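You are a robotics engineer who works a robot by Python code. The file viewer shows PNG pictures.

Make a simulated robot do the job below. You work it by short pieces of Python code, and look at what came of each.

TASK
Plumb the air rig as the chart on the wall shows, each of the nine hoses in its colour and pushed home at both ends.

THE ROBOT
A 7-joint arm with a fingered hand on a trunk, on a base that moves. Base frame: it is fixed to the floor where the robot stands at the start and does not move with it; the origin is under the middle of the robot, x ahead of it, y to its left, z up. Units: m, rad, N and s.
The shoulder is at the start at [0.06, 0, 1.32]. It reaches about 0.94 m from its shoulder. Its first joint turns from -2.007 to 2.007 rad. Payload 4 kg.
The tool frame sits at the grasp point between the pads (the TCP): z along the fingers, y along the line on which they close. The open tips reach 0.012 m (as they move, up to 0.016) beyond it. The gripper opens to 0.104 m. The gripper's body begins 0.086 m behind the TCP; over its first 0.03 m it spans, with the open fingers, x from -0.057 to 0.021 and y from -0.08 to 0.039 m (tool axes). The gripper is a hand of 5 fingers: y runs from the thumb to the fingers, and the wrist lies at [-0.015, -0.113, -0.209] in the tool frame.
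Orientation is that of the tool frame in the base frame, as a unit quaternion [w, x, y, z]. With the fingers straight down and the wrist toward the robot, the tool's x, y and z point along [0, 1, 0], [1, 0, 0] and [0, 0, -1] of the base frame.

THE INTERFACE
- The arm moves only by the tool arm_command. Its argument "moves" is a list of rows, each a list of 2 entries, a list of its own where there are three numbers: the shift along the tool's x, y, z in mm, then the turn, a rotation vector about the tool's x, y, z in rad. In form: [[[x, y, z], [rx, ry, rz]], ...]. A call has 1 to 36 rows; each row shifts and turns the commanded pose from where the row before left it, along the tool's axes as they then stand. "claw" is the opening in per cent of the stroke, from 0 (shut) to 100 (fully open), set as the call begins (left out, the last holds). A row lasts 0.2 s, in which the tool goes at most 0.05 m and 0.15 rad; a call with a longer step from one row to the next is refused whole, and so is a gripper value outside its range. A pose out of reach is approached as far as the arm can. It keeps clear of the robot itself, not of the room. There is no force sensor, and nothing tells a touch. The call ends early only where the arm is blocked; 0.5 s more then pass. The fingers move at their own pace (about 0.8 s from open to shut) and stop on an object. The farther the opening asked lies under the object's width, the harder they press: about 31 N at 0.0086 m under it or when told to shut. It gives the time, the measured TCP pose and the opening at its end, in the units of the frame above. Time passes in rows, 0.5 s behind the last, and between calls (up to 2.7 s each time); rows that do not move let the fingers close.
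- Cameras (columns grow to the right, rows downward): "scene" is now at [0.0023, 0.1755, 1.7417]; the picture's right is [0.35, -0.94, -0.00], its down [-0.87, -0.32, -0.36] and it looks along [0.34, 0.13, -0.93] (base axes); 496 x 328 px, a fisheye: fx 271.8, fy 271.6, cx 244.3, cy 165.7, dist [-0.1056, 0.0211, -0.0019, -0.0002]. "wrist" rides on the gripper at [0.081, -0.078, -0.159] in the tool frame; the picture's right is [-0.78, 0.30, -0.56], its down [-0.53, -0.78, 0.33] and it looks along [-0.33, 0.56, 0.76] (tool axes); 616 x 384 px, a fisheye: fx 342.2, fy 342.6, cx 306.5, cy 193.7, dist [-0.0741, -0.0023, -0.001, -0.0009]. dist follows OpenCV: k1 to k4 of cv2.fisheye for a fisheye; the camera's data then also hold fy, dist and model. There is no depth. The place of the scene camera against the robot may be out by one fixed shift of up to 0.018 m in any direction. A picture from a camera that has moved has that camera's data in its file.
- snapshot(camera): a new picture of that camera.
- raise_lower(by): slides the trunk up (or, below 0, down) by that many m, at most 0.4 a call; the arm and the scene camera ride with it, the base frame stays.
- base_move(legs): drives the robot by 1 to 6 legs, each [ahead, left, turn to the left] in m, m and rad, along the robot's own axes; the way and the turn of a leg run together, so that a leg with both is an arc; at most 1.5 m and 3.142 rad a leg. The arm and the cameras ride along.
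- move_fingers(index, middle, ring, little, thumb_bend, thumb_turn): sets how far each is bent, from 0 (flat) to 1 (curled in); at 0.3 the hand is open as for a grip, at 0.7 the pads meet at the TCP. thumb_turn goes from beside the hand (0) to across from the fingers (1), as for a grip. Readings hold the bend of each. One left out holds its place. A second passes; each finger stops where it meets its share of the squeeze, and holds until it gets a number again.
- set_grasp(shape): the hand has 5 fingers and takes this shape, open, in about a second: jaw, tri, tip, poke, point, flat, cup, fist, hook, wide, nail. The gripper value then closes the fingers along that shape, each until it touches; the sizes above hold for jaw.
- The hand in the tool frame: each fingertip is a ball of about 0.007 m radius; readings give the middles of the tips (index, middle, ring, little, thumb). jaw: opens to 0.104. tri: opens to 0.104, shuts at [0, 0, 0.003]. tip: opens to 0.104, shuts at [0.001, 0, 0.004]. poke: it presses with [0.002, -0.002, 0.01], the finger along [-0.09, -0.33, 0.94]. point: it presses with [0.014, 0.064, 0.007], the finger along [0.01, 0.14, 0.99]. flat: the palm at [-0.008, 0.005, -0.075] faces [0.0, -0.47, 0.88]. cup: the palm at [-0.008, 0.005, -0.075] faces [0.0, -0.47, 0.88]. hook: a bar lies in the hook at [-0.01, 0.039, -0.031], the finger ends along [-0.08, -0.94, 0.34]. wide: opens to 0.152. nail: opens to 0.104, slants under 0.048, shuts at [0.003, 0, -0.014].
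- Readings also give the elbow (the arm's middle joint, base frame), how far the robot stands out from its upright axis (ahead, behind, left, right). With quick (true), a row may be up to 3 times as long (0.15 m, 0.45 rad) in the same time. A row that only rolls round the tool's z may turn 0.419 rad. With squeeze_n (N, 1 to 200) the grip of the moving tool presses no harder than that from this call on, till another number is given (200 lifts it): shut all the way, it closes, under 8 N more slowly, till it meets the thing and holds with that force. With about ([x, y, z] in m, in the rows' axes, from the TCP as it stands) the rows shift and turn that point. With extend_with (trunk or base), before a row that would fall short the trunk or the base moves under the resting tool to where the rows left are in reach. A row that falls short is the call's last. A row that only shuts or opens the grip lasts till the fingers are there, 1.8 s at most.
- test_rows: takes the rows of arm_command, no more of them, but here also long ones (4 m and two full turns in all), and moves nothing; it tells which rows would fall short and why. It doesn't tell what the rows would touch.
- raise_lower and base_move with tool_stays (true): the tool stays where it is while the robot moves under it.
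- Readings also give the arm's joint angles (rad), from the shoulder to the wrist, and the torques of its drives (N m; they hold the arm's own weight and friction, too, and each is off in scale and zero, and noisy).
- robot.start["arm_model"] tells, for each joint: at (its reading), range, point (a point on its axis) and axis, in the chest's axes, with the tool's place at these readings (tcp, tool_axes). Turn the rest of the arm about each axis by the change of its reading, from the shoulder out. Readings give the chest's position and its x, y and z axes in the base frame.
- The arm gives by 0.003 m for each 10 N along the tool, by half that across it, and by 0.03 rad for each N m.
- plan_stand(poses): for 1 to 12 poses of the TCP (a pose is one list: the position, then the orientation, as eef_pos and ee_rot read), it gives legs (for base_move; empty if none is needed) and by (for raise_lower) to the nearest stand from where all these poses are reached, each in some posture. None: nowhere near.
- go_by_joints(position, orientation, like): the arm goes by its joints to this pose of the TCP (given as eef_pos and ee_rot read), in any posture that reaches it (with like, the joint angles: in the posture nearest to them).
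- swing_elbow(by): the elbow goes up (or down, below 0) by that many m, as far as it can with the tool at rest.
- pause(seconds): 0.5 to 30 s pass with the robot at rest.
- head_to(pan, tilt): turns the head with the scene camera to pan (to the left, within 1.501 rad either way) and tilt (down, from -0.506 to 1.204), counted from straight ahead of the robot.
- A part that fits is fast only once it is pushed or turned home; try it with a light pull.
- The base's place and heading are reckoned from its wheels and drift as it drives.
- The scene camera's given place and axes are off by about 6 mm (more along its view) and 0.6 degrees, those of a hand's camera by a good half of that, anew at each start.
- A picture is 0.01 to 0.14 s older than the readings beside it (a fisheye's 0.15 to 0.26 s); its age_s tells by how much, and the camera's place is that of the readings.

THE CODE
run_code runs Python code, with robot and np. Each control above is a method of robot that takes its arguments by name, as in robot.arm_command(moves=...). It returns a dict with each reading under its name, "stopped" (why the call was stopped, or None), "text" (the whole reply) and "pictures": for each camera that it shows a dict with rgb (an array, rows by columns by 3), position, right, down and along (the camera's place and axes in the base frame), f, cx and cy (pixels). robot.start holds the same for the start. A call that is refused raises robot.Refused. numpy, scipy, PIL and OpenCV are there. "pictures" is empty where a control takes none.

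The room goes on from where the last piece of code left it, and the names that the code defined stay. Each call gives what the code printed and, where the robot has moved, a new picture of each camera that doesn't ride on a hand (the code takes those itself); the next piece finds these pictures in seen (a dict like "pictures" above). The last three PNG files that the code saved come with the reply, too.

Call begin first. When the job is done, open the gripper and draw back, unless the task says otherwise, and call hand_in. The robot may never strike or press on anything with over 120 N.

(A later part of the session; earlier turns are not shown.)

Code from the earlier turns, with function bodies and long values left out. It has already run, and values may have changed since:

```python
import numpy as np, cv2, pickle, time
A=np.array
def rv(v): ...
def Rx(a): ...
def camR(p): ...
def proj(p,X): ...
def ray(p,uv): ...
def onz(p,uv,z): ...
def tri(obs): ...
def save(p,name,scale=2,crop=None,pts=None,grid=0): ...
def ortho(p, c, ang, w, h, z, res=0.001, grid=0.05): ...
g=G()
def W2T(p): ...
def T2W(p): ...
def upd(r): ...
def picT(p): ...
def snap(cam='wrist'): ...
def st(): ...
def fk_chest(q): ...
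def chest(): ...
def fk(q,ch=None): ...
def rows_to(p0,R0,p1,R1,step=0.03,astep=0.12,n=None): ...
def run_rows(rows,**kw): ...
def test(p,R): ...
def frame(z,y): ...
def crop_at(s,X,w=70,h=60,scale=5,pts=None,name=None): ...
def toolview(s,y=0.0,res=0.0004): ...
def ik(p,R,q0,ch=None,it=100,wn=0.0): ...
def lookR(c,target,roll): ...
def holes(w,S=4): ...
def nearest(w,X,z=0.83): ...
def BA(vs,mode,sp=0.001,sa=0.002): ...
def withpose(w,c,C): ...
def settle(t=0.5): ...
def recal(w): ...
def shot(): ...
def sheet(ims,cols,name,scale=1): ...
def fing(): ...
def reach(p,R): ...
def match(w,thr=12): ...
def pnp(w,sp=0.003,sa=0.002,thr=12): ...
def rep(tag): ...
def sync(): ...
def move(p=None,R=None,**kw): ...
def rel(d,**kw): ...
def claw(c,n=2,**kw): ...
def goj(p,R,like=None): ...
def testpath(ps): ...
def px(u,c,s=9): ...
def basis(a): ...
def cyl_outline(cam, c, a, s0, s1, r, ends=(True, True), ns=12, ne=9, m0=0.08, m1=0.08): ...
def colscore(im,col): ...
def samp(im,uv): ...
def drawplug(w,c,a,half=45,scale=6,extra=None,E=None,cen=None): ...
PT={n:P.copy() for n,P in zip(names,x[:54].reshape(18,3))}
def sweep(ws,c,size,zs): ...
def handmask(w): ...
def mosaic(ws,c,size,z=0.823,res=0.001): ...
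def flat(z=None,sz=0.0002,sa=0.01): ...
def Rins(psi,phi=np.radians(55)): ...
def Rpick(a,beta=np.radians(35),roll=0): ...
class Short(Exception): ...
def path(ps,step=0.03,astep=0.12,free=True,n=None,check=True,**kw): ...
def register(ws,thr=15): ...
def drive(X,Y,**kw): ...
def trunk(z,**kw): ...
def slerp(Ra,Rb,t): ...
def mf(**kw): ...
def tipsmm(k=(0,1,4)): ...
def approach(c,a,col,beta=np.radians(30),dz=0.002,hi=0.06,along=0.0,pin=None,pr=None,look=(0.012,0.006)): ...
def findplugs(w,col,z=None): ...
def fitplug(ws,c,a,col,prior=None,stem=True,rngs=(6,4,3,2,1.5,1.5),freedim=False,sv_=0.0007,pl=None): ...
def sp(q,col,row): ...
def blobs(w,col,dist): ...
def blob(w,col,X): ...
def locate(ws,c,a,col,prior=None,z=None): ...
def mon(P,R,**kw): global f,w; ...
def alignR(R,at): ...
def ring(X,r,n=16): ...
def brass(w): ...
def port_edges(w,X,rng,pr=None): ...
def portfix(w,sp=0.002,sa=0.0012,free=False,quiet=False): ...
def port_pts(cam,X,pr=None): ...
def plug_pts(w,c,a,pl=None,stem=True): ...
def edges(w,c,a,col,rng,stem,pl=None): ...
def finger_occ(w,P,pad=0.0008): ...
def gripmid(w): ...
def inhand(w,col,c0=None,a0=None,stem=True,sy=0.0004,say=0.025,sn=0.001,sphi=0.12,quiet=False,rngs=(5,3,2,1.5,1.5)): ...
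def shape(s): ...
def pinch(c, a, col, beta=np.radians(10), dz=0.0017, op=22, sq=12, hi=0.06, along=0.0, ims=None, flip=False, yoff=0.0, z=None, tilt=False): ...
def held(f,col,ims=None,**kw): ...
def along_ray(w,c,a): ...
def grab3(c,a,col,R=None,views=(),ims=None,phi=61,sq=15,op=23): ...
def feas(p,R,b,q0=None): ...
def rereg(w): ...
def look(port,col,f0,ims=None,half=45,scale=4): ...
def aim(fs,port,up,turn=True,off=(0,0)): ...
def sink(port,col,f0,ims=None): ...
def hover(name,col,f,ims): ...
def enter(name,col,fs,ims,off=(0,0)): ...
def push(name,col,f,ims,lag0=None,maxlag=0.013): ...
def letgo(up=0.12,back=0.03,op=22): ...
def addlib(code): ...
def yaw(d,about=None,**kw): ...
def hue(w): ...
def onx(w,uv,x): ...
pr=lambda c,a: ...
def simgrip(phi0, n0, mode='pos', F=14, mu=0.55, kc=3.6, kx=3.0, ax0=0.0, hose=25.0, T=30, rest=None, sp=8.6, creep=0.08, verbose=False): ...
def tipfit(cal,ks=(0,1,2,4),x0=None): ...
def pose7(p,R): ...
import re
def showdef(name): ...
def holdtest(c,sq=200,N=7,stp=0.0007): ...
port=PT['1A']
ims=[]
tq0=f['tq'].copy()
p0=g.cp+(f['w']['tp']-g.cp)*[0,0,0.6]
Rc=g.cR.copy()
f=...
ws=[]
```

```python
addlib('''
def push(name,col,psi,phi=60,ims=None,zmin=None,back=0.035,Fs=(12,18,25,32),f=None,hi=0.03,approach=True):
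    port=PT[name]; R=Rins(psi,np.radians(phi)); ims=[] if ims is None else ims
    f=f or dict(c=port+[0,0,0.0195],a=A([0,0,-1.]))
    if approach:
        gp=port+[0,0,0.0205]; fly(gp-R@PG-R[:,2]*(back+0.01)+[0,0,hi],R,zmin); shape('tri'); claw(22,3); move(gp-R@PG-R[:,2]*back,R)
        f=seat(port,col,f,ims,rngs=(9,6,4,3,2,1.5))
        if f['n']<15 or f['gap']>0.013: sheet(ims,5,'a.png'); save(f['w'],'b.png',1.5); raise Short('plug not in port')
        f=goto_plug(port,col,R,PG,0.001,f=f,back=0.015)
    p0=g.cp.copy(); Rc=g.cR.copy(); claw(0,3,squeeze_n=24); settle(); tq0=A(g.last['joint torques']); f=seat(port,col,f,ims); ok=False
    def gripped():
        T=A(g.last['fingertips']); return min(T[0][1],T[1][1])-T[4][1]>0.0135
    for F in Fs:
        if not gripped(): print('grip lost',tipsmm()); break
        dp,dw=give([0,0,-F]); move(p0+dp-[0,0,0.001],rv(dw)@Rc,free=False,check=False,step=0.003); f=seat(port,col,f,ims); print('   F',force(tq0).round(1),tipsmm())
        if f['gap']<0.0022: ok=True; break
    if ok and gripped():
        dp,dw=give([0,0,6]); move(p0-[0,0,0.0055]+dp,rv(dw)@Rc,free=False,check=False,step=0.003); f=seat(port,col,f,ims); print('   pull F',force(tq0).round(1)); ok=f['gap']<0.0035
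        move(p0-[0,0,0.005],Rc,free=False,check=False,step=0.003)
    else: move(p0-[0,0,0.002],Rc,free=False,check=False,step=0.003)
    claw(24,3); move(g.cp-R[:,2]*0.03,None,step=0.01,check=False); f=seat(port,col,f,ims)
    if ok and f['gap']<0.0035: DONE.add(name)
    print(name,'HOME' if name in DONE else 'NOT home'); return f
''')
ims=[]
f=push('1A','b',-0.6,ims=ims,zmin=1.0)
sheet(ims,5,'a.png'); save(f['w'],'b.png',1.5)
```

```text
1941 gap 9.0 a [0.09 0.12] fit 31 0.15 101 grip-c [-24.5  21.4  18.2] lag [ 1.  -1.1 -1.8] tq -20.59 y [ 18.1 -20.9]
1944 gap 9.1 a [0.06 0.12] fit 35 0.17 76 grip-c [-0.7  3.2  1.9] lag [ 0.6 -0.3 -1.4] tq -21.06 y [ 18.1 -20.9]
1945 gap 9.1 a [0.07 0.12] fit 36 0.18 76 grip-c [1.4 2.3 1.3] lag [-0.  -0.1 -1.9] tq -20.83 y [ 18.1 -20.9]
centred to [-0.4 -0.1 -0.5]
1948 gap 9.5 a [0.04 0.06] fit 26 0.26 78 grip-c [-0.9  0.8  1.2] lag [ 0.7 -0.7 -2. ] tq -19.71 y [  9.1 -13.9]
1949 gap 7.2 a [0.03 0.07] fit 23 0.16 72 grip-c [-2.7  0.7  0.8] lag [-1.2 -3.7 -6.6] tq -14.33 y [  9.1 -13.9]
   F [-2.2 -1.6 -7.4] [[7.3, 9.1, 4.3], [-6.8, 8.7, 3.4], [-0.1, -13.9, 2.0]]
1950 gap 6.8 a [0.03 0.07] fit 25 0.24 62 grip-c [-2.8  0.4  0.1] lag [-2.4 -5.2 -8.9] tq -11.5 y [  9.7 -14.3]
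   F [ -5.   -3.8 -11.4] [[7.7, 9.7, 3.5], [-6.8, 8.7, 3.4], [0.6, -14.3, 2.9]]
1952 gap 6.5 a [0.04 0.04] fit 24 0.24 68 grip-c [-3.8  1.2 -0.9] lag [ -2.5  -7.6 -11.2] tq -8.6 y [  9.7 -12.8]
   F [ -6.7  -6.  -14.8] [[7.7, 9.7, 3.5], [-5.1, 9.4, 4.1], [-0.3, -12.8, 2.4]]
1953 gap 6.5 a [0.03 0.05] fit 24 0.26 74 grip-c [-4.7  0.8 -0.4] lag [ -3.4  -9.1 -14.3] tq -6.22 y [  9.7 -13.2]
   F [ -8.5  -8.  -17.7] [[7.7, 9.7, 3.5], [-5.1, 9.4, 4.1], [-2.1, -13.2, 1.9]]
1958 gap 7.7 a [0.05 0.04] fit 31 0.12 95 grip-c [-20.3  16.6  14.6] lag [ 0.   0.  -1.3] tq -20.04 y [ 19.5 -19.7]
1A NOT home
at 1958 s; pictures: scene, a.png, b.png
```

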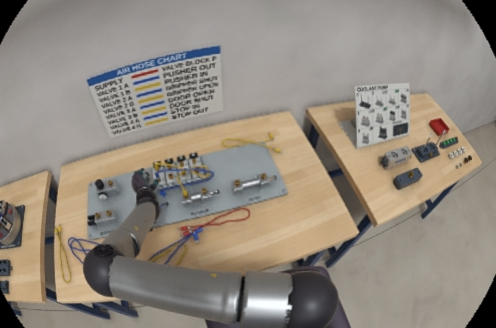

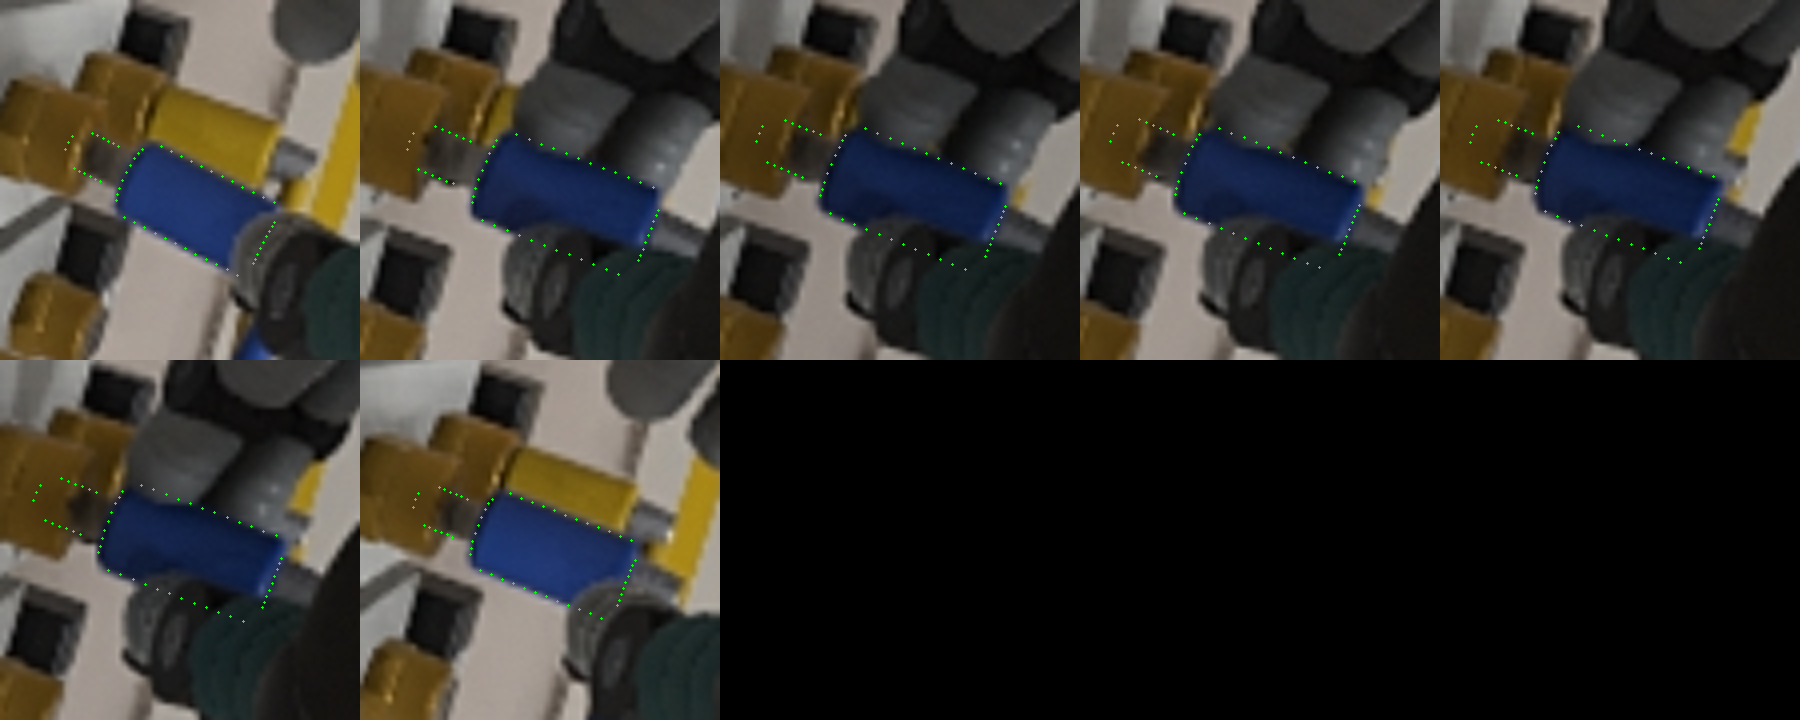

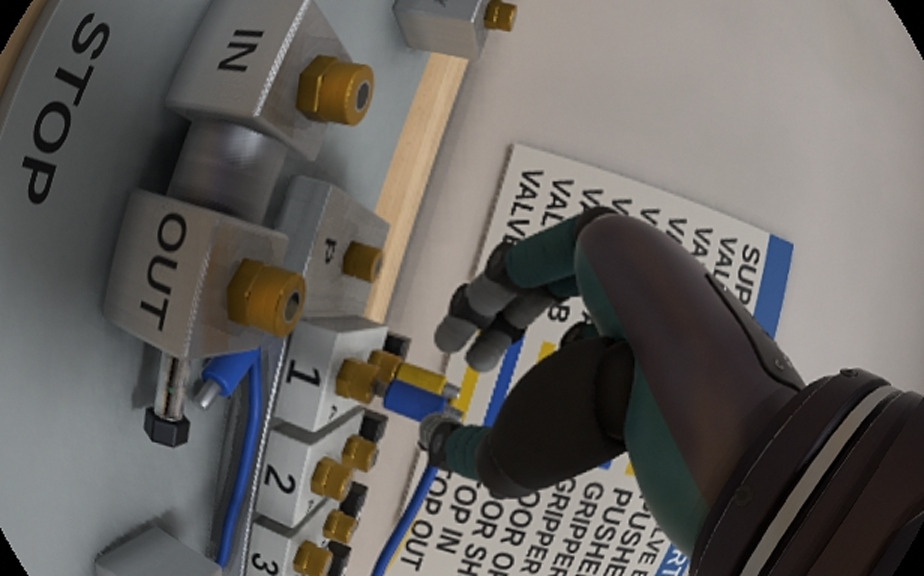

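```python
print(give([-8.5,-8,-17.7])[0]*1000, give([0,0,-32])[0]*1000, CI, g.q)
addlib('''
def push(name,col,psi,phi=60,ims=None,zmin=None,back=0.035,Fs=(8,13,17,20,24,28),f=None,hi=0.03,approach=True,sq=24):
    port=PT[name]; R=Rins(psi,np.radians(phi)); ims=[] if ims is None else ims
    f=f or dict(c=port+[0,0,0.0195],a=A([0,0,-1.]))
    if approach:
        gp=port+[0,0,0.0205]; fly(gp-R@PG-R[:,2]*(back+0.01)+[0,0,hi],R,zmin); shape('tri'); claw(22,3); move(gp-R@PG-R[:,2]*back,R)
        f=seat(port,col,f,ims,rngs=(9,6,4,3,2,1.5))
        if f['n']<15 or f['gap']>0.013: sheet(ims,5,'a.png'); save(f['w'],'b.png',1.5); raise Short('plug not in port')
        f=goto_plug(port,col,R,PG,0.001,f=f,back=0.015); tq0=A(g.last['joint torques'])
    else: tq0=g.tq0
    p0=g.cp.copy(); Rc=g.cR.copy(); claw(0,3,squeeze_n=sq); f=seat(port,col,f,ims); ok=False; Fc=np.zeros(3); F=force(tq0); print('   F',F.round(1)); g0=f['gap']
    def gripped():
        T=A(g.last['fingertips']); return min(T[0][1],T[1][1])-T[4][1]>0.0135
    for Fd in Fs:
        if not gripped(): print('grip lost',tipsmm()); break
        Fc+=(A([0,0,-Fd])-F)*[0.9,0.9,1.1]; Fc=np.clip(Fc,[-18,-18,-50],[18,18,0])
        dp,dw=give(Fc); move(p0+dp-[0,0,0.001],rv(dw)@Rc,free=False,check=False,step=0.003); f=seat(port,col,f,ims); F=force(tq0); print('   F',F.round(1),Fc.round(0),tipsmm())
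        if f['gap']<0.0022: ok=True; break
    dz=A([0,0,max(g0-max(f['gap'],0.0007),0)])
    if ok and gripped():
        dp,dw=give([0,0,6]); move(p0-dz+dp,rv(dw)@Rc,free=False,check=False,step=0.003); f=seat(port,col,f,ims); print('   pull F',force(tq0).round(1)); ok=f['gap']<0.0035
    move(p0-dz,Rc,free=False,check=False,step=0.003)
    claw(24,3); move(g.cp-R[:,2]*0.03,None,step=0.01,check=False); f=seat(port,col,f,ims)
    if ok and f['gap']<0.0035: DONE.add(name)
    print(name,'HOME' if name in DONE else 'NOT home'); return f
''')
R=Rins(-0.5,np.radians(60)); rel([-0.02,0.02,0.06]); goodpose(g.cp+[-0.02,0,0.02],R,pref=[0,1.2,0,1.6,0.3,-1.0,-1.2])
ims=[]
f=push('1A','b',-0.5,ims=ims)
sheet(ims,5,'a.png'); st()
```

```text
[ -5.1664  -9.9971 -12.4312] [ -7.1827  -7.6842 -15.5521] [0.0011 0.0011 0.0006 0.0006 0.0035 0.0035 0.0035] [-1.173  1.541 -0.829  1.421  0.634 -0.4   -0.635]
posture [-0.62  1.04  0.06  1.66  0.6  -0.8  -1.55]
1965 gap 7.6 a [0.04 0.05] fit 35 0.14 104 grip-c [-26.4  12.6  18.5] lag [-0.2  1.7 -1. ] tq -21.7 y [ 17.5 -19.6]
1968 gap 7.6 a [0.02 0.04] fit 35 0.19 76 grip-c [-0.7  2.3  1.3] lag [ 0.6 -0.4 -1.6] tq -22.01 y [ 17.5 -19.6]
1969 gap 7.8 a [0.08 0.04] fit 42 0.18 72 grip-c [0.5 0.1 1. ] lag [ 0.8  0.4 -2.4] tq -22.07 y [ 17.5 -19.6]
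centred to [ 0.1  0.5 -0.5]
1971 gap 7.5 a [0.03 0.04] fit 25 0.21 80 grip-c [-1.2  0.4  1.7] lag [ 1.  -0.2 -2.8] tq -21.23 y [ 10.2 -13.1]
   F [ 0.1 -1.4 -1. ]
1972 gap 5.5 a [0.01 0.  ] fit 23 0.17 69 grip-c [-2.3  0.7  1.4] lag [-1.5 -1.6 -6.6] tq -15.25 y [ 10.3 -12.8]
   F [-0.8 -2.3 -9.6] [-0.  1. -8.] [[8.7, 10.3, 4.4], [-6.7, 9.2, 2.8], [-0.1, -12.8, 2.3]]
1974 gap 5.5 a [0.02 0.  ] fit 23 0.18 76 grip-c [-3.1  0.6  1.3] lag [-2.1 -0.9 -8.6] tq -13.39 y [ 10.3 -12.8]
   F [ -4.2  -3.  -10.8] [  1.   3. -11.] [[8.7, 10.3, 4.4], [-6.7, 9.2, 2.8], [-0.1, -12.8, 2.3]]
1975 gap 5.1 a [ 0.02 -0.01] fit 24 0.21 70 grip-c [-3.4  0.8  0.3] lag [ -3.9  -1.2 -10.8] tq -9.73 y [  9.4 -12.8]
   F [ -5.9  -3.  -15.7] [  4.   6. -18.] [[9.9, 9.4, 4.7], [-5.0, 10.0, 3.3], [-0.1, -12.8, 2.3]]
1976 gap 5.1 a [ 0. -0.] fit 0 9.00 65 grip-c [-8.8  4.9 -4.6] lag [ 1.9 -2.8 -4.2] tq -18.5 y [ 5.2 -6.3]
   F [ 2.1 -4.5 -5.2] [ 10.   9. -23.] [[6.2, 5.2, 2.9], [-14.1, 9.9, 3.6], [1.4, -6.3, 0.8]]
grip lost [[6.2, 5.2, 2.9], [-14.1, 9.9, 3.6], [1.4, -6.3, 0.8]]
1981 gap 6.1 a [0.02 0.02] fit 31 0.13 97 grip-c [-21.2  12.9  14.2] lag [-0.1 -0.5 -1.2] tq -21.79 y [ 19.2 -19.3]
1A NOT home
t 1980.8 p [ 0.791  -0.0492  0.923 ] x [-0.442  0.237 -0.865] y [ 0.473  0.881 -0.   ] z [ 0.762 -0.409 -0.501] open 0.0244 
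 q [-0.531  1.283  0.059  1.471  0.442 -0.82  -1.468] tq [0.21, -21.79, 0.07, -4.51, -0.15, -1.15, 0.05] elbow [ 0.4805 -0.1501  1.3654]
at 1981 s; pictures: scene, a.png
```

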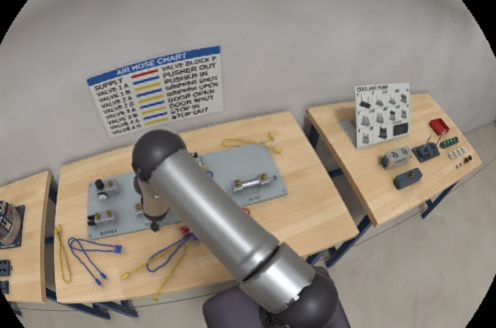

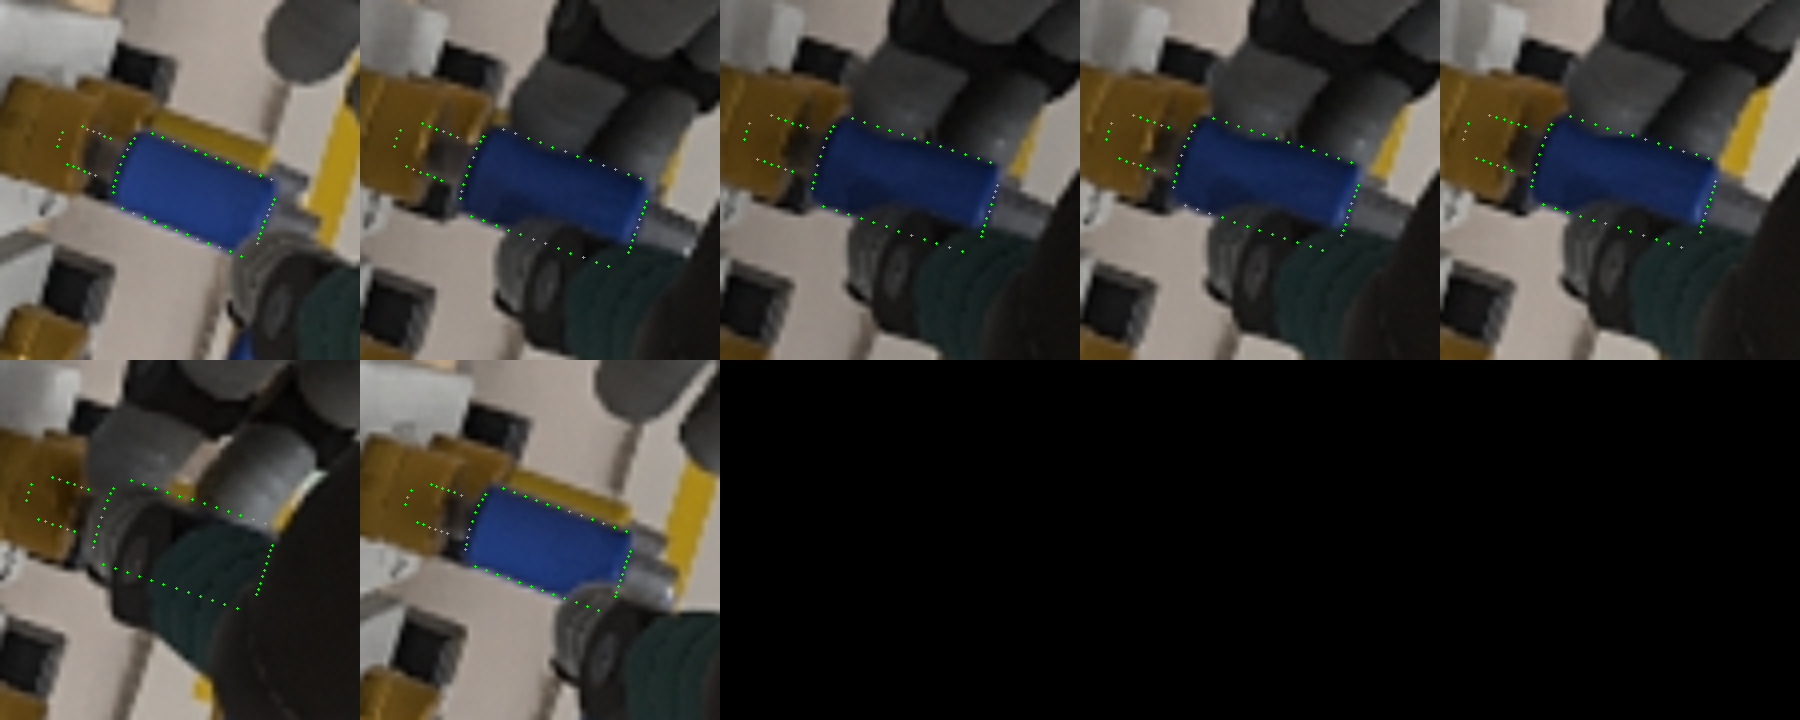

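```python
addlib('''
def push2(name,col,psi,phi=60,ims=None,zmin=None,back=0.035,Fs=(10,15,20,25),f=None,hi=0.03,sq=31,shp='nail',deep=0.0008,s=0.0015,wig=0.0013):
    port=PT[name]; R=Rins(psi,np.radians(phi)); ims=[] if ims is None else ims; h=A([np.cos(psi),np.sin(psi),0]); y=R[:,1]
    pg=dict(nail=PNAIL,tip=PINT,tri=PTRI)[shp]-R.T@h*deep
    f=f or dict(c=port+[0,0,0.0195],a=A([0,0,-1.]))
    gp=port+[0,0,0.0205]; fly(gp-R@pg-R[:,2]*(back+0.01)+[0,0,hi],R,zmin); shape(shp); claw(22,3)
    if shp=='nail': mf(middle=1,ring=1,little=1)
    move(gp-R@pg-R[:,2]*back,R); f=seat(port,col,f,ims,rngs=(9,6,4,3,2,1.5))
    if f['n']<15 or f['gap']>0.013: sheet(ims,5,'a.png'); save(f['w'],'b.png',1.5); raise Short('plug not in port')
    f=goto_plug(port,col,R,pg,s,f=f,back=0.015); tq0=A(g.last['joint torques'])
    p0=g.cp.copy(); Rc=g.cR.copy(); claw(0,3,squeeze_n=sq); f=seat(port,col,f,ims); ok=False; print('   F',force(tq0).round(1),tipsmm()); g0=f['gap']
    def gripped():
        T=A(g.last['fingertips']); return T[0][1]-T[4][1]>0.015
    for Fd in Fs:
        if not gripped(): print('grip lost',tipsmm()); break
        dp,dw=give([0,0,-Fd]); p=p0+dp-[0,0,0.001]; Rw=rv(dw)@Rc
        path([(p,Rw)]+[(p+wig*(h*i+y*j),None) for i,j in ((1,0),(0,1),(-1,0),(0,-1),(0,0))],free=False,check=False,step=0.005); f=seat(port,col,f,ims); print('   F',force(tq0).round(1),tipsmm())
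        if f['gap']<0.0022 and f['n']>12: ok=True; break
    dz=A([0,0,max(g0-max(f['gap'],0.0007),0)])
    if ok and gripped():
        dp,dw=give([0,0,6]); move(p0-dz+dp,rv(dw)@Rc,free=False,check=False,step=0.004); f=seat(port,col,f,ims); print('   pull F',force(tq0).round(1),tipsmm()); ok=f['gap']<0.0035
    move(p0-dz,Rc,free=False,check=False,step=0.005)
    claw(24,3); move(g.cp-R[:,2]*0.03,None,step=0.01,check=False); f=seat(port,col,f,ims)
    if ok and f['gap']<0.0035: DONE.add(name)
    print(name,'HOME' if name in DONE else 'NOT home'); return f
''')
ims=[]
f=push2('1A','b',-0.5,ims=ims,hi=0.0)
sheet(ims,5,'a.png'); st()
```

```text
1987 gap 6.5 a [0.06 0.01] fit 35 0.19 94 grip-c [-24.2  13.8  20.8] lag [ 0.3  0.9 -1.9] tq -21.72 y [ 17.8 -19. ]
1990 gap 6.7 a [0.09 0.02] fit 42 0.24 63 grip-c [ 2.5 -0.3  5.7] lag [ 0.2  0.9 -3. ] tq -22.47 y [ 17.8 -19. ]
1991 gap 6.5 a [0.07 0.03] fit 42 0.21 54 grip-c [2.2 0.1 2.6] lag [ 0.3  0.7 -3.5] tq -22.31 y [ 17.8 -19. ]
centred to [ 0.1 -0.1 -0.7]
1993 gap 6.2 a [-0.04  0.02] fit 28 0.17 57 grip-c [-1.   1.1  2.7] lag [ 0.9 -0.2 -3.5] tq -21.97 y [ 10.9 -12.5]
   F [ 1.7 -1.1 -1.1] [[2.9, 10.9, -13.2], [-8.5, -1.4, -58.8], [2.5, -12.5, -16.1]]
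1995 gap 3.3 a [-0.05  0.02] fit 28 0.22 55 grip-c [-1.8  0.9  2.1] lag [-2.1 -1.2 -7.8] tq -15.11 y [ 11.2 -11.4]
   F [-3.4 -4.1 -8.5] [[2.7, 11.2, -13.1], [-8.5, -1.4, -58.8], [1.6, -11.4, -16.1]]
1997 gap 1.2 a [0.02 0.02] fit 29 0.15 49 grip-c [-1.3  0.4  1.6] lag [-3.5 -1.5 -9.6] tq -13.39 y [ 11.3 -11.8]
   F [-5.8 -5.6 -9.5] [[2.9, 11.3, -12.7], [-8.5, -1.4, -58.8], [2.8, -11.8, -15.8]]
1999 gap 1.6 a [0.03 0.05] fit 28 0.19 51 grip-c [-0.2  0.9  2.4] lag [ 3.3  1.9 -0. ] tq -25.53 y [ 10.9 -11.7]
   pull F [4.7 0.3 2.3] [[3.7, 10.9, -13.8], [-8.5, -1.4, -58.8], [3.7, -11.7, -16.3]]
2003 gap 1.7 a [0.02 0.01] fit 35 0.13 90 grip-c [-21.6  12.2  17. ] lag [ 0.8  0.7 -2.1] tq -21.87 y [ 20.  -19.8]
1A HOME
t 2002.9 p [ 0.8052 -0.0555  0.9144] x [-0.439  0.234 -0.867] y [ 0.474  0.881 -0.002] z [ 0.763 -0.412 -0.498] open 0.0249 
 q [-0.51   1.321  0.049  1.419  0.414 -0.801 -1.457] tq [0.23, -21.87, 0.04, -4.53, -0.15, -1.14, 0.06] elbow [ 0.4883 -0.1568  1.3572]
at 2003 s; pictures: scene, a.png
```

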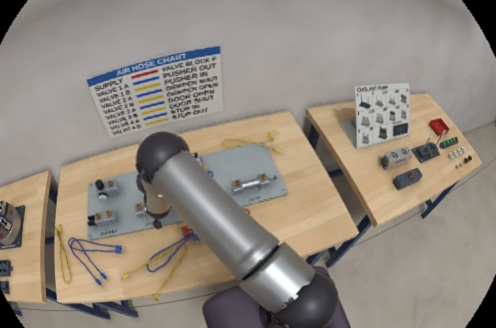

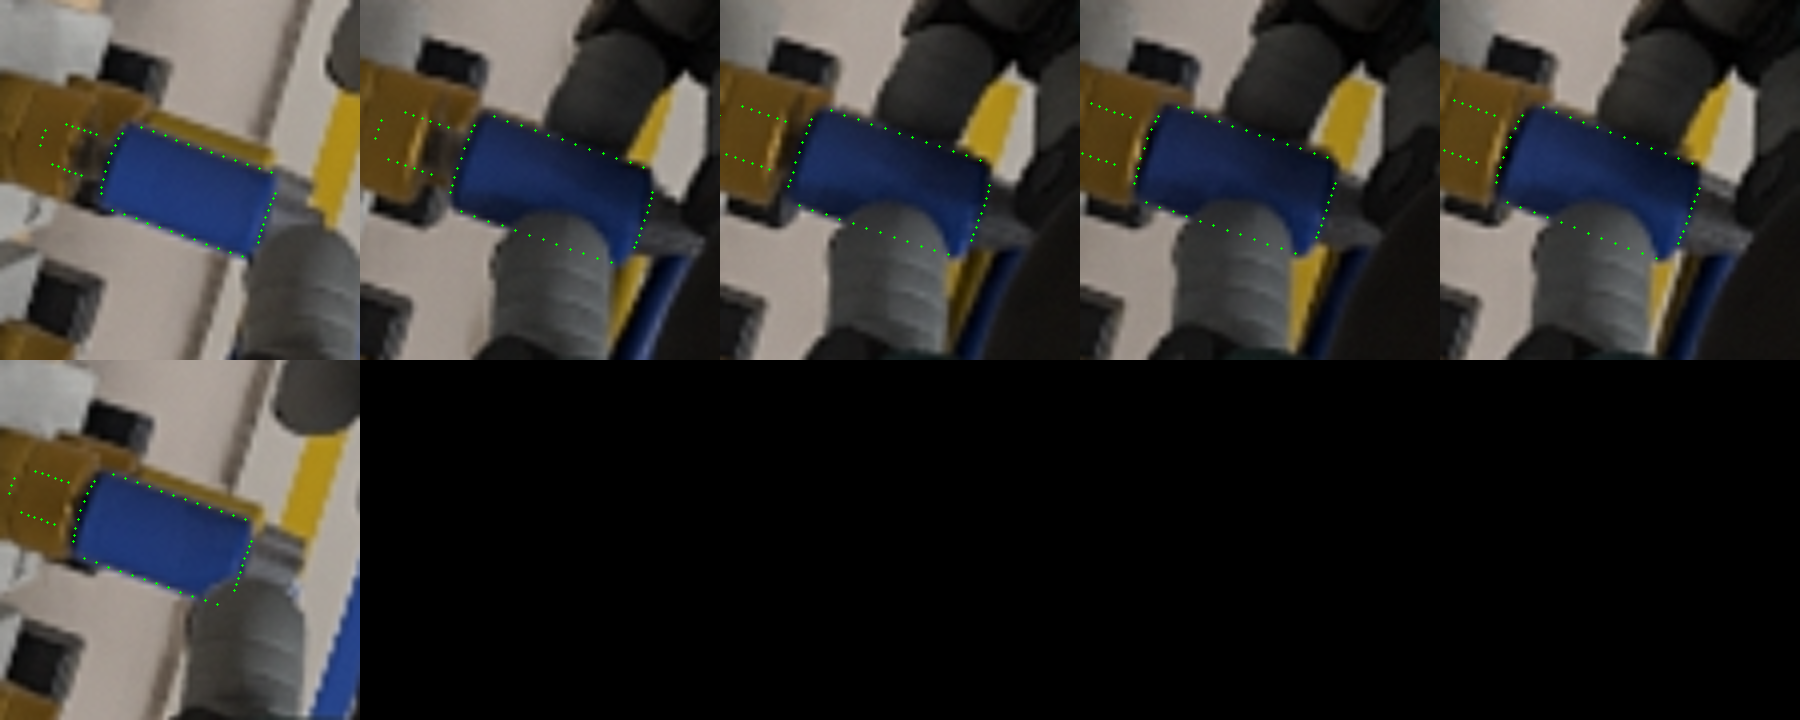

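```python
addlib('''
def push2(name,col,psi,phi=60,ims=None,zmin=None,back=0.035,Fs=(12,18,24,30),f=None,hi=0.03,sq=31,shp='nail',deep=0.0008,s=0.0015,wig=0.0013,pull=11):
    port=PT[name]; R=Rins(psi,np.radians(phi)); ims=[] if ims is None else ims; h=A([np.cos(psi),np.sin(psi),0]); y=R[:,1]
    pg=dict(nail=PNAIL,tip=PINT,tri=PTRI)[shp]-R.T@h*deep
    f=f or dict(c=port+[0,0,0.0195],a=A([0,0,-1.])); was=name in DONE; DONE.add(name)
    gp=port+[0,0,0.0205]; fly(gp-R@pg-R[:,2]*(back+0.01)+[0,0,hi],R,zmin); shape(shp); claw(22,3)
    if shp=='nail': mf(middle=1,ring=1,little=1)
    move(gp-R@pg-R[:,2]*back,R); f=seat(port,col,f,ims,rngs=(9,6,4,3,2,1.5))
    if f['n']<15 or f['gap']>0.013: DONE.discard(name); sheet(ims,5,'a.png'); save(f['w'],'b.png',1.5); raise Short('plug not in port')
    f=goto_plug(port,col,R,pg,s,f=f,back=0.015); tq0=A(g.last['joint torques'])
    p0=g.cp.copy(); Rc=g.cR.copy(); claw(0,3,squeeze_n=sq); f=seat(port,col,f,ims); ok=0; print('   F',force(tq0).round(1),tipsmm()); g0=f['gap']
    def gripped():
        T=A(g.last['fingertips']); return T[0][1]-T[4][1]>0.015
    for Fd in Fs:
        if not gripped(): print('grip lost',tipsmm()); break
        dp,dw=give([0,0,-Fd]); p=p0+dp-[0,0,0.001+max(g0-f['gap'],0)]; Rw=rv(dw)@Rc
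        path([(p,Rw)]+[(p+wig*(h*i+y*j),None) for i,j in ((1,0),(0,1),(-1,0),(0,-1),(0,0))],free=False,check=False,step=0.005); f=seat(port,col,f,ims); print('   F',force(tq0).round(1),tipsmm())
        if f['gap']<0.0022 and f['n']>12: ok+=1
        if ok and Fd>=18: break
    dz=A([0,0,max(g0-max(f['gap'],0.0007),0)]); pulled=False
    if ok and gripped():
        dp,dw=give([0,0,pull]); move(p0-dz+dp,rv(dw)@Rc,free=False,check=False,step=0.005); f=seat(port,col,f,ims); print('   pull F',force(tq0).round(1),tipsmm()); pulled=gripped(); ok=f['gap']<0.0035
    move(p0-dz,Rc,free=False,check=False,step=0.005)
    claw(24,3); move(g.cp-R[:,2]*0.03,None,step=0.01,check=False); f=seat(port,col,f,ims)
    if not(ok and f['gap']<0.003): DONE.discard(name)
    print(name,'HOME' if name in DONE else 'NOT home','pull-tested' if pulled else 'no pull test'); return f
''')
ims=[]
f=push2('1A','b',-0.5,ims=ims,hi=0.0,Fs=(18,),f=f)
sheet(ims,5,'a.png')
rel([-0.02,0.01,0.08]); w=spy([0.77,-0.14,0.87],psi=-0.5,h=0.24); save(w,'b.png',2); wa=w
```

```text
2007 gap 1.8 a [0.02 0.01] fit 41 0.19 90 grip-c [-25.7  14.1  27.6] lag [ 0.5  0.1 -2.6] tq -21.93 y [ 18.6 -19.8]
2009 gap 1.9 a [0.1  0.01] fit 40 0.24 53 grip-c [ 2.7 -0.6  4.6] lag [-0.4  0.9 -2.6] tq -22.29 y [ 18.6 -19.8]
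2010 gap 1.7 a [0.07 0.01] fit 39 0.28 50 grip-c [ 1.4 -0.6  2.3] lag [ 0.3  1.  -2. ] tq -22.52 y [ 18.6 -19.8]
2011 gap 2.2 a [0.1  0.01] fit 40 0.26 51 grip-c [ 2.9 -0.4  3.8] lag [-0.   0.8 -3.5] tq -22.37 y [ 18.6 -19.8]
centred to [-0.1 -0.1 -1.1]
2014 gap 1.7 a [0.02 0.03] fit 30 0.19 52 grip-c [0.7 0.9 1.3] lag [-0.2  0.6 -3. ] tq -22.12 y [ 12. -13.]
   F [ 2.  -0.7 -1.1] [[5.8, 12.0, -13.5], [-8.1, -2.0, -58.9], [2.9, -13.0, -15.7]]
2017 gap 1.0 a [ 0.01 -0.01] fit 29 0.20 45 grip-c [-0.3  0.3  1.1] lag [ -6.   -1.6 -13.6] tq -8.16 y [ 11.8 -11.1]
   F [ -7.5  -4.2 -15.9] [[2.8, 11.8, -13.5], [-8.1, -2.0, -58.9], [0.7, -11.1, -17.3]]
2019 gap 2.4 a [-0.03  0.03] fit 28 0.19 53 grip-c [0.8 0.8 3. ] lag [3.  2.9 2.9] tq -31.93 y [ 11.1 -11.3]
   pull F [8.3 2.1 9.3] [[3.2, 11.1, -14.8], [-8.1, -2.0, -58.9], [4.2, -11.3, -16.3]]
2024 gap 2.8 a [0.05 0.01] fit 32 0.20 74 grip-c [-20.7  11.5  14.4] lag [ 0.1  0.7 -1.8] tq -22.13 y [ 19.3 -21. ]
1A HOME pull-tested
at 2028 s; pictures: scene, a.png, b.png
```

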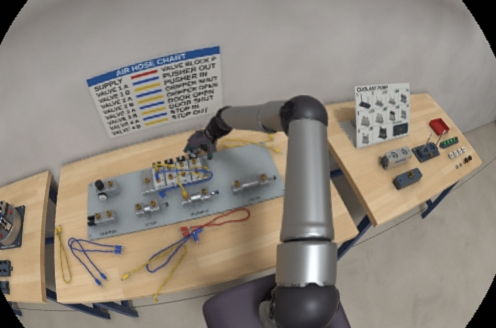

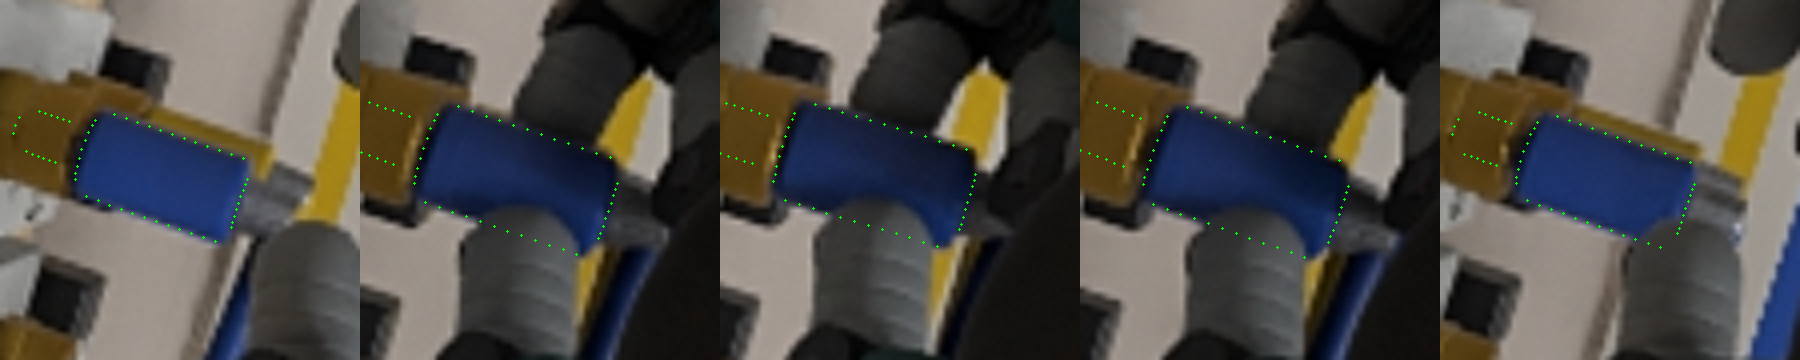

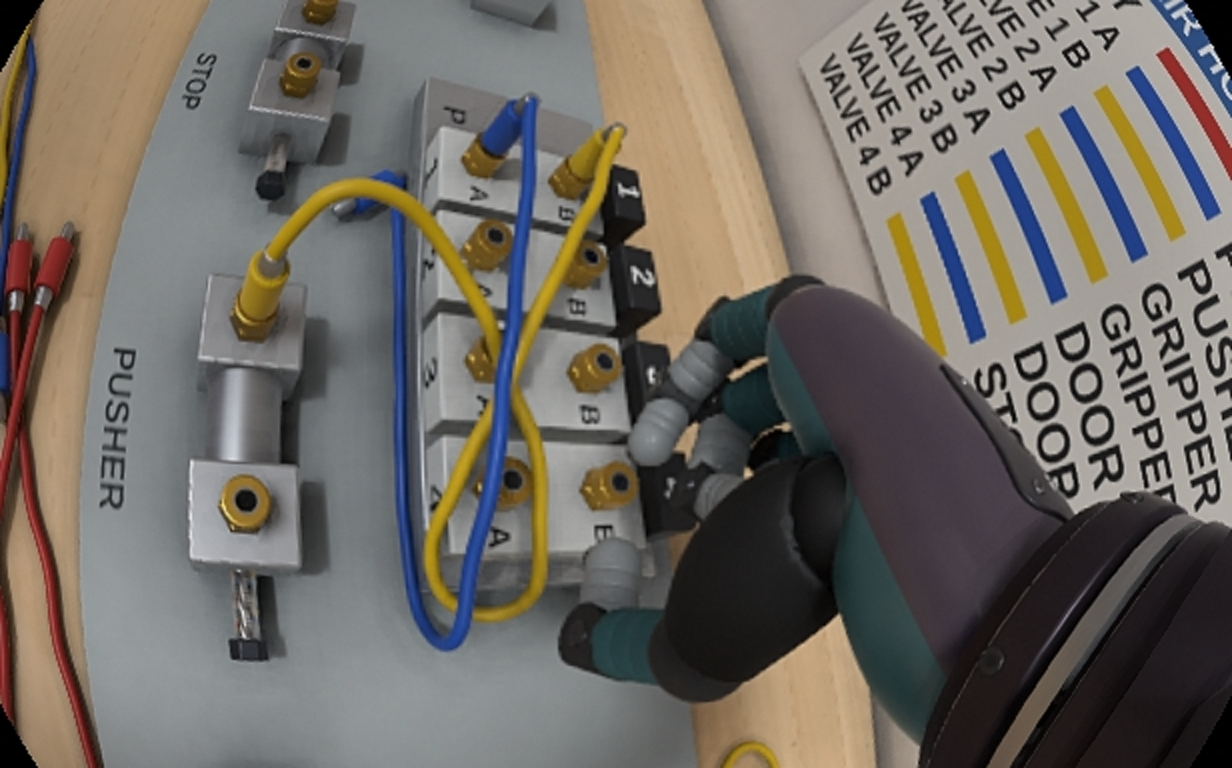

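```python
src=open('lib.py').read(); ms=list(re.finditer(r'^def push2\(.*?(?=^\S)',src+'\nX',flags=re.S|re.M)); code=ms[-1].group(0)
code=code.replace("if ok and gripped():","if ok and pull and gripped():").replace("""    move(p0-dz,Rc,free=False,check=False,step=0.005)
""","""        if ok and gripped():
            dp,dw=give([0,0,-16]); p=p0-dz+dp; path([(p,rv(dw)@Rc)]+[(p+wig*(h*i+y*j),None) for i,j in ((1,0),(-1,0),(0,0))],free=False,check=False,step=0.006); f=seat(port,col,f,ims)
    move(p0-dz-[0,0,0.001],Rc,free=False,check=False,step=0.005)
""").replace("pull=11","pull=8")
addlib(code)
ims=[]
f=push2('1A','b',-0.5,ims=ims,hi=0.03,Fs=(18,),f=f,pull=0,zmin=1.03)
sheet(ims,5,'c.png')
rel([-0.02,0.01,0.08])
vs=[portfix(spy([0.78,-0.15,0.87],psi=p,h=0.2,px=(200,190)),quiet=True) for p in (-1.2,-0.4)]
c=onz(wa,A([188,97.]),0.845); ff=fit2(vs,c,[-0.7,-0.6,-0.4],'b')
H=hosetrace(vs,ff['c'],ff['a'],'b',n=22); print(H[::2].round(3))
for v in vs:
    v['im']=v['rgb'].copy()
    for u in proj(v,H): cv2.circle(v['im'],(int(u[0]),int(u[1])),1,(0,255,0),-1)
sheet([v['im'] for v in vs],2,'a.png',1.5)
```

```text
2034 gap 2.8 a [0.04 0.01] fit 40 0.21 87 grip-c [-24.4  14.9  23.1] lag [-0.1 -0.1 -1. ] tq -21.95 y [ 19.2 -19.1]
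2037 gap 2.8 a [0.02 0.02] fit 42 0.21 53 grip-c [ 1.2 -0.6  4.7] lag [ 0.   0.5 -2.2] tq -22.28 y [ 19.2 -19.1]
2038 gap 2.8 a [0.04 0.02] fit 39 0.29 53 grip-c [ 2.6 -0.4  2.3] lag [-0.8  1.1 -2.3] tq -22.52 y [ 19.2 -19.1]
2039 gap 2.8 a [0.03 0.02] fit 41 0.26 51 grip-c [2.1 0.1 2.9] lag [-0.9  1.1 -2.9] tq -22.4 y [ 19.2 -19.1]
centred to [-0.3  0.2 -0.7]
2042 gap 2.6 a [-0.06  0.03] fit 28 0.19 50 grip-c [-0.9  0.7  2.7] lag [-0.6  0.4 -3.3] tq -21.42 y [ 11.1 -12.7]
   F [ 1.6 -1.8 -1.5] [[2.9, 11.1, -13.9], [-8.6, -1.7, -59.0], [3.2, -12.7, -15.8]]
2044 gap 1.0 a [-0.   -0.01] fit 29 0.19 46 grip-c [-0.5 -0.1  1.3] lag [ -6.   -2.  -13.1] tq -8.64 y [ 11.6 -11.1]
   F [-10.1  -5.6 -14. ] [[2.8, 11.6, -12.7], [-8.6, -1.7, -59.0], [0.7, -11.1, -17.1]]
2048 gap 1.6 a [0.04 0.01] fit 32 0.20 72 grip-c [-21.4  12.7  15.7] lag [ 0.6  0.4 -2. ] tq -21.83 y [ 19.9 -19.5]
1A HOME no pull test
move err [5.8967 1.5566 0.6807] [-0.0025 -0.0013  0.0014]
[3.9, 3.5] plug [ 0.7709 -0.0658  0.8433] [-0.75  -0.661  0.022] droop -1 heading -139 66 78 0.33
[[ 0.788 -0.051  0.843]
 [ 0.79  -0.071  0.831]
 [ 0.793 -0.094  0.825]
 [ 0.793 -0.118  0.826]
 [ 0.792 -0.141  0.832]
 [ 0.79  -0.164  0.84 ]
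 [ 0.786 -0.187  0.846]
 [ 0.786 -0.211  0.847]
 [ 0.787 -0.235  0.844]
 [ 0.792 -0.256  0.835]
 [ 0.8   -0.274  0.825]
 [ 0.819 -0.289  0.823]]
at 2055 s; pictures: scene, c.png, b.png, a.png
```

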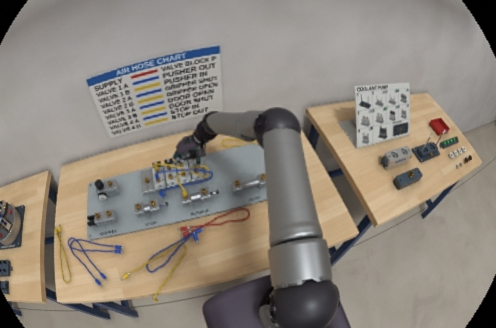

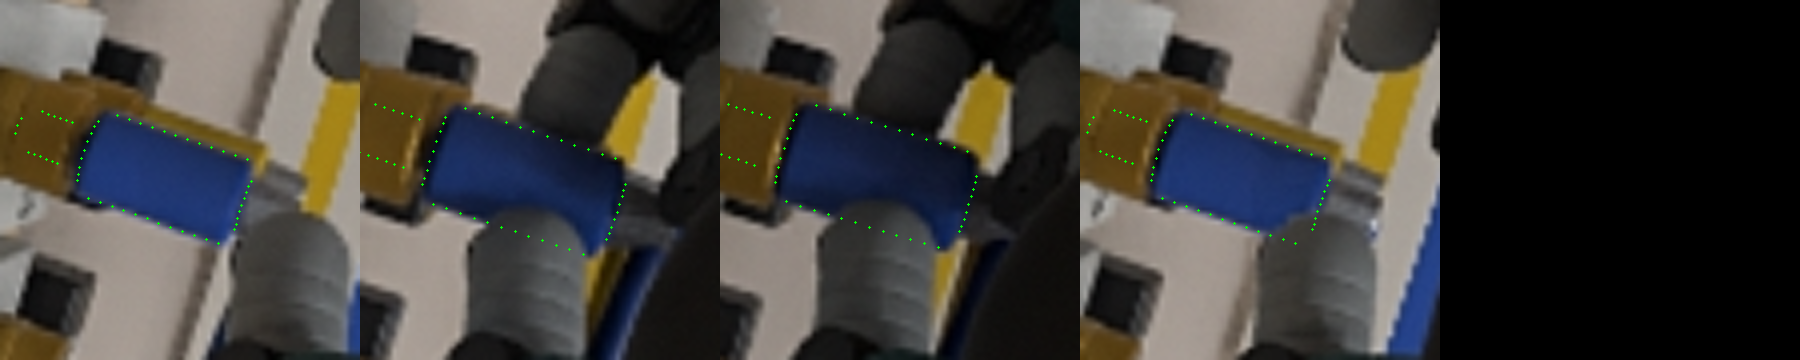

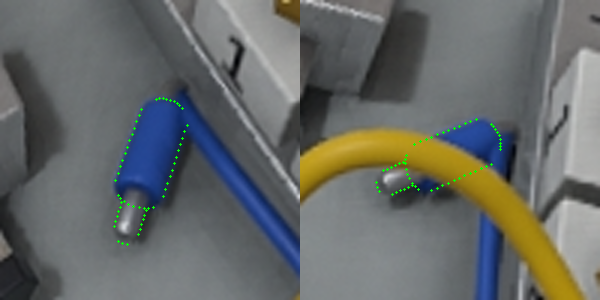

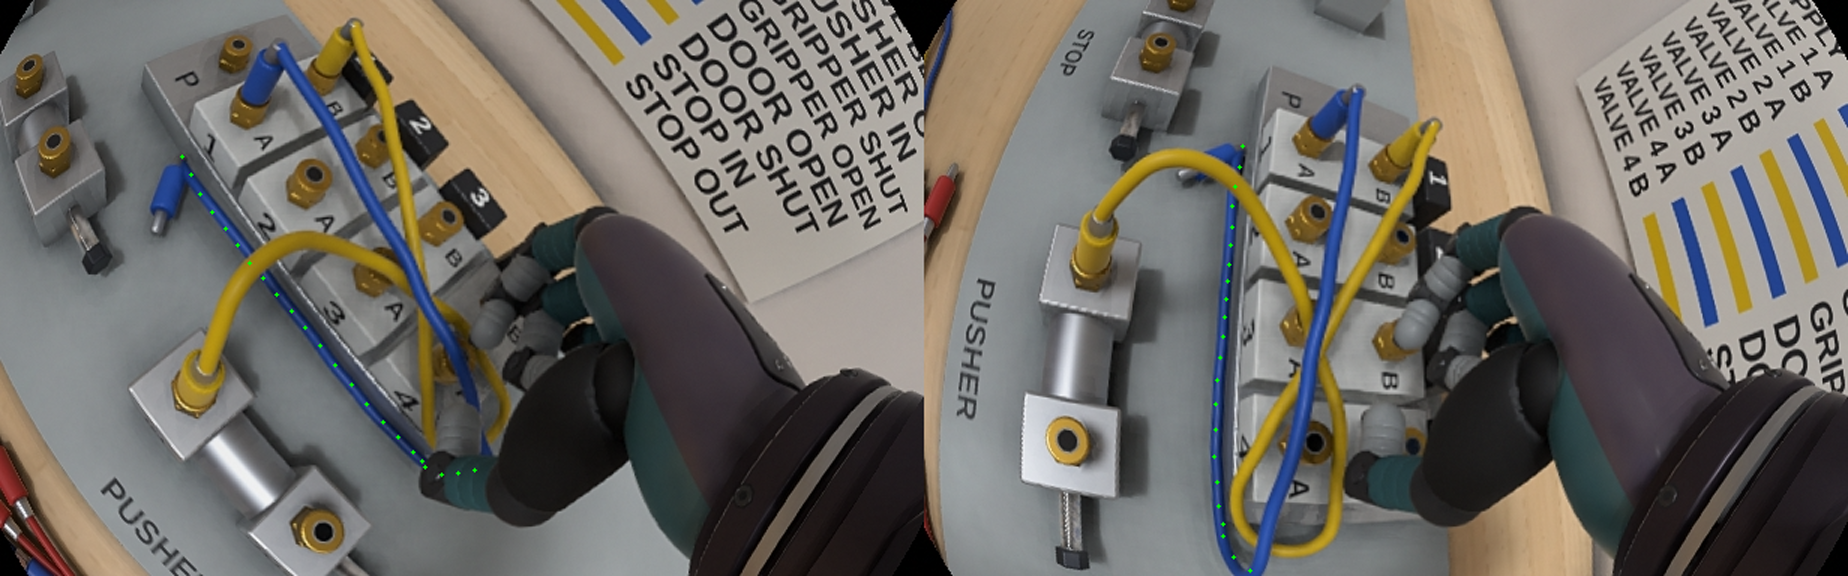

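```python
shape('tip'); claw(22,3)
vs=[]
for psi,phi in ((0.0,45),(0.8,40)):
    R=Rins(psi,np.radians(phi)); fly(A([0.79,-0.27,0.87])+[0,0,0.085]-R[:,2]*0.05+R[:,1]*0.03,R,zmin=1.03); vs.append(portfix(shot(),sp=0.0012,quiet=True))
sheet(vs,2,'a.png',1.5)
```

```text
at 2065 s; pictures: scene, a.png
```

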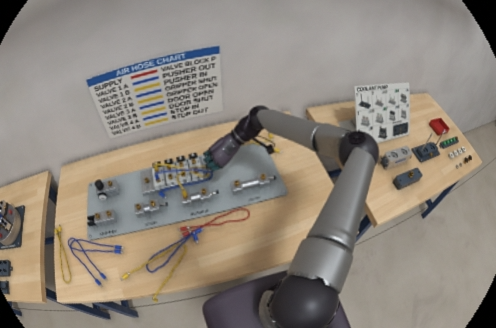

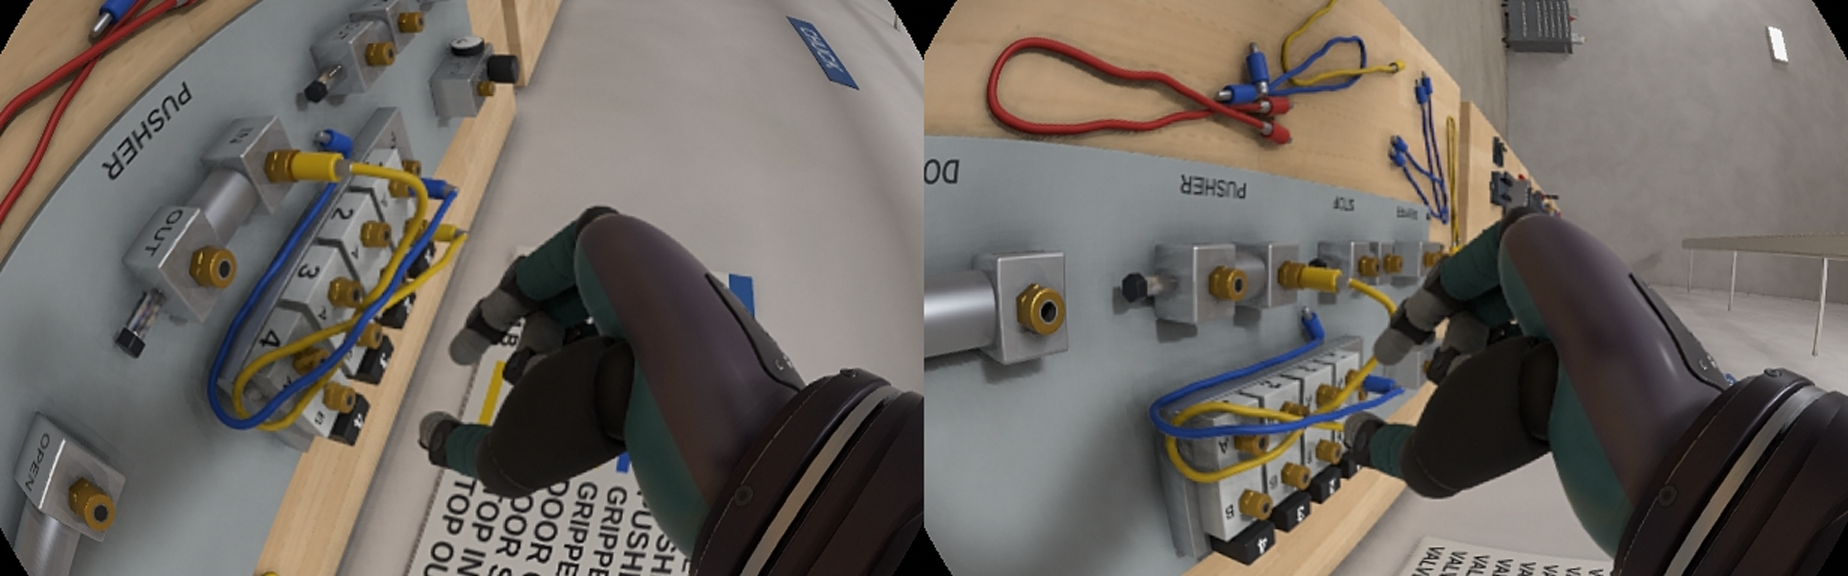

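```python
for uv in ((300,235),(275,275),(245,310),(222,355),(213,392),(238,424),(280,405),(330,365)):
    print(uv,hosept([vs[0],vs[1],wa],A(uv)/1.5,'b'))
for uv in ((240,385),(242,412),(275,425),(275,355)):
    print('y',uv,hosept([vs[0],vs[1],wa],A(uv)/1.5,'y'))
```

```text
(300, 235) [array([ 0.786 , -0.146 ,  0.8489])]
(275, 275) [array([ 0.7865, -0.1799,  0.848 ])]
(245, 310) [array([ 0.7891, -0.2072,  0.838 ])]
(222, 355) [array([ 0.7897, -0.2401,  0.8389])]
(213, 392) [array([ 0.7903, -0.2638,  0.8459])]
(238, 424) [array([ 0.7934, -0.2753,  0.871 ])]
(280, 405) [array([ 0.7936, -0.2567,  0.8916])]
(330, 365) [array([ 0.7989, -0.2244,  0.9066])]
y (240, 385) [array([ 0.7946, -0.2527,  0.8587])]
y (242, 412) [array([ 0.8134, -0.2629,  0.8532])]
y (275, 425) [array([ 0.8274, -0.2599,  0.8697])]
y (275, 355) [array([ 0.7917, -0.2299,  0.8746])]
at 2065 s; pictures: none, as the robot has not moved
```

```python
hp=A([0.7937,-0.258,0.891]); R=Rpick(A([0,1.,0]),0.0)
fly(hp+[0,0,0.08],R,zmin=1.02); goodpose(hp+[0,0,0.07],R)
hosepinch(hp,[0,1,0],beta=0,op=18,dz=-0.001,to=3,sq=200,hi=0.04)
ws=[shot()]
rel([-0.005,0.0,0.06],step=0.012,check=False); ws.append(shot())
rel([-0.03,0.025,0.05],step=0.012,check=False); ws.append(shot())
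sheet(ws,2,'a.png',1.4); print(tipsmm())
```

```text
posture [-0.16  0.99 -0.08  1.55  0.45 -0.04 -0.32]
pinch [[2.5, 3.8, 3.3], [-0.1, -7.3, 1.6]]
[[1.9, 7.7, 3.8], [-9.5, -4.0, -46.3], [-0.2, -9.9, 2.8]]
at 2084 s; pictures: scene, a.png
```

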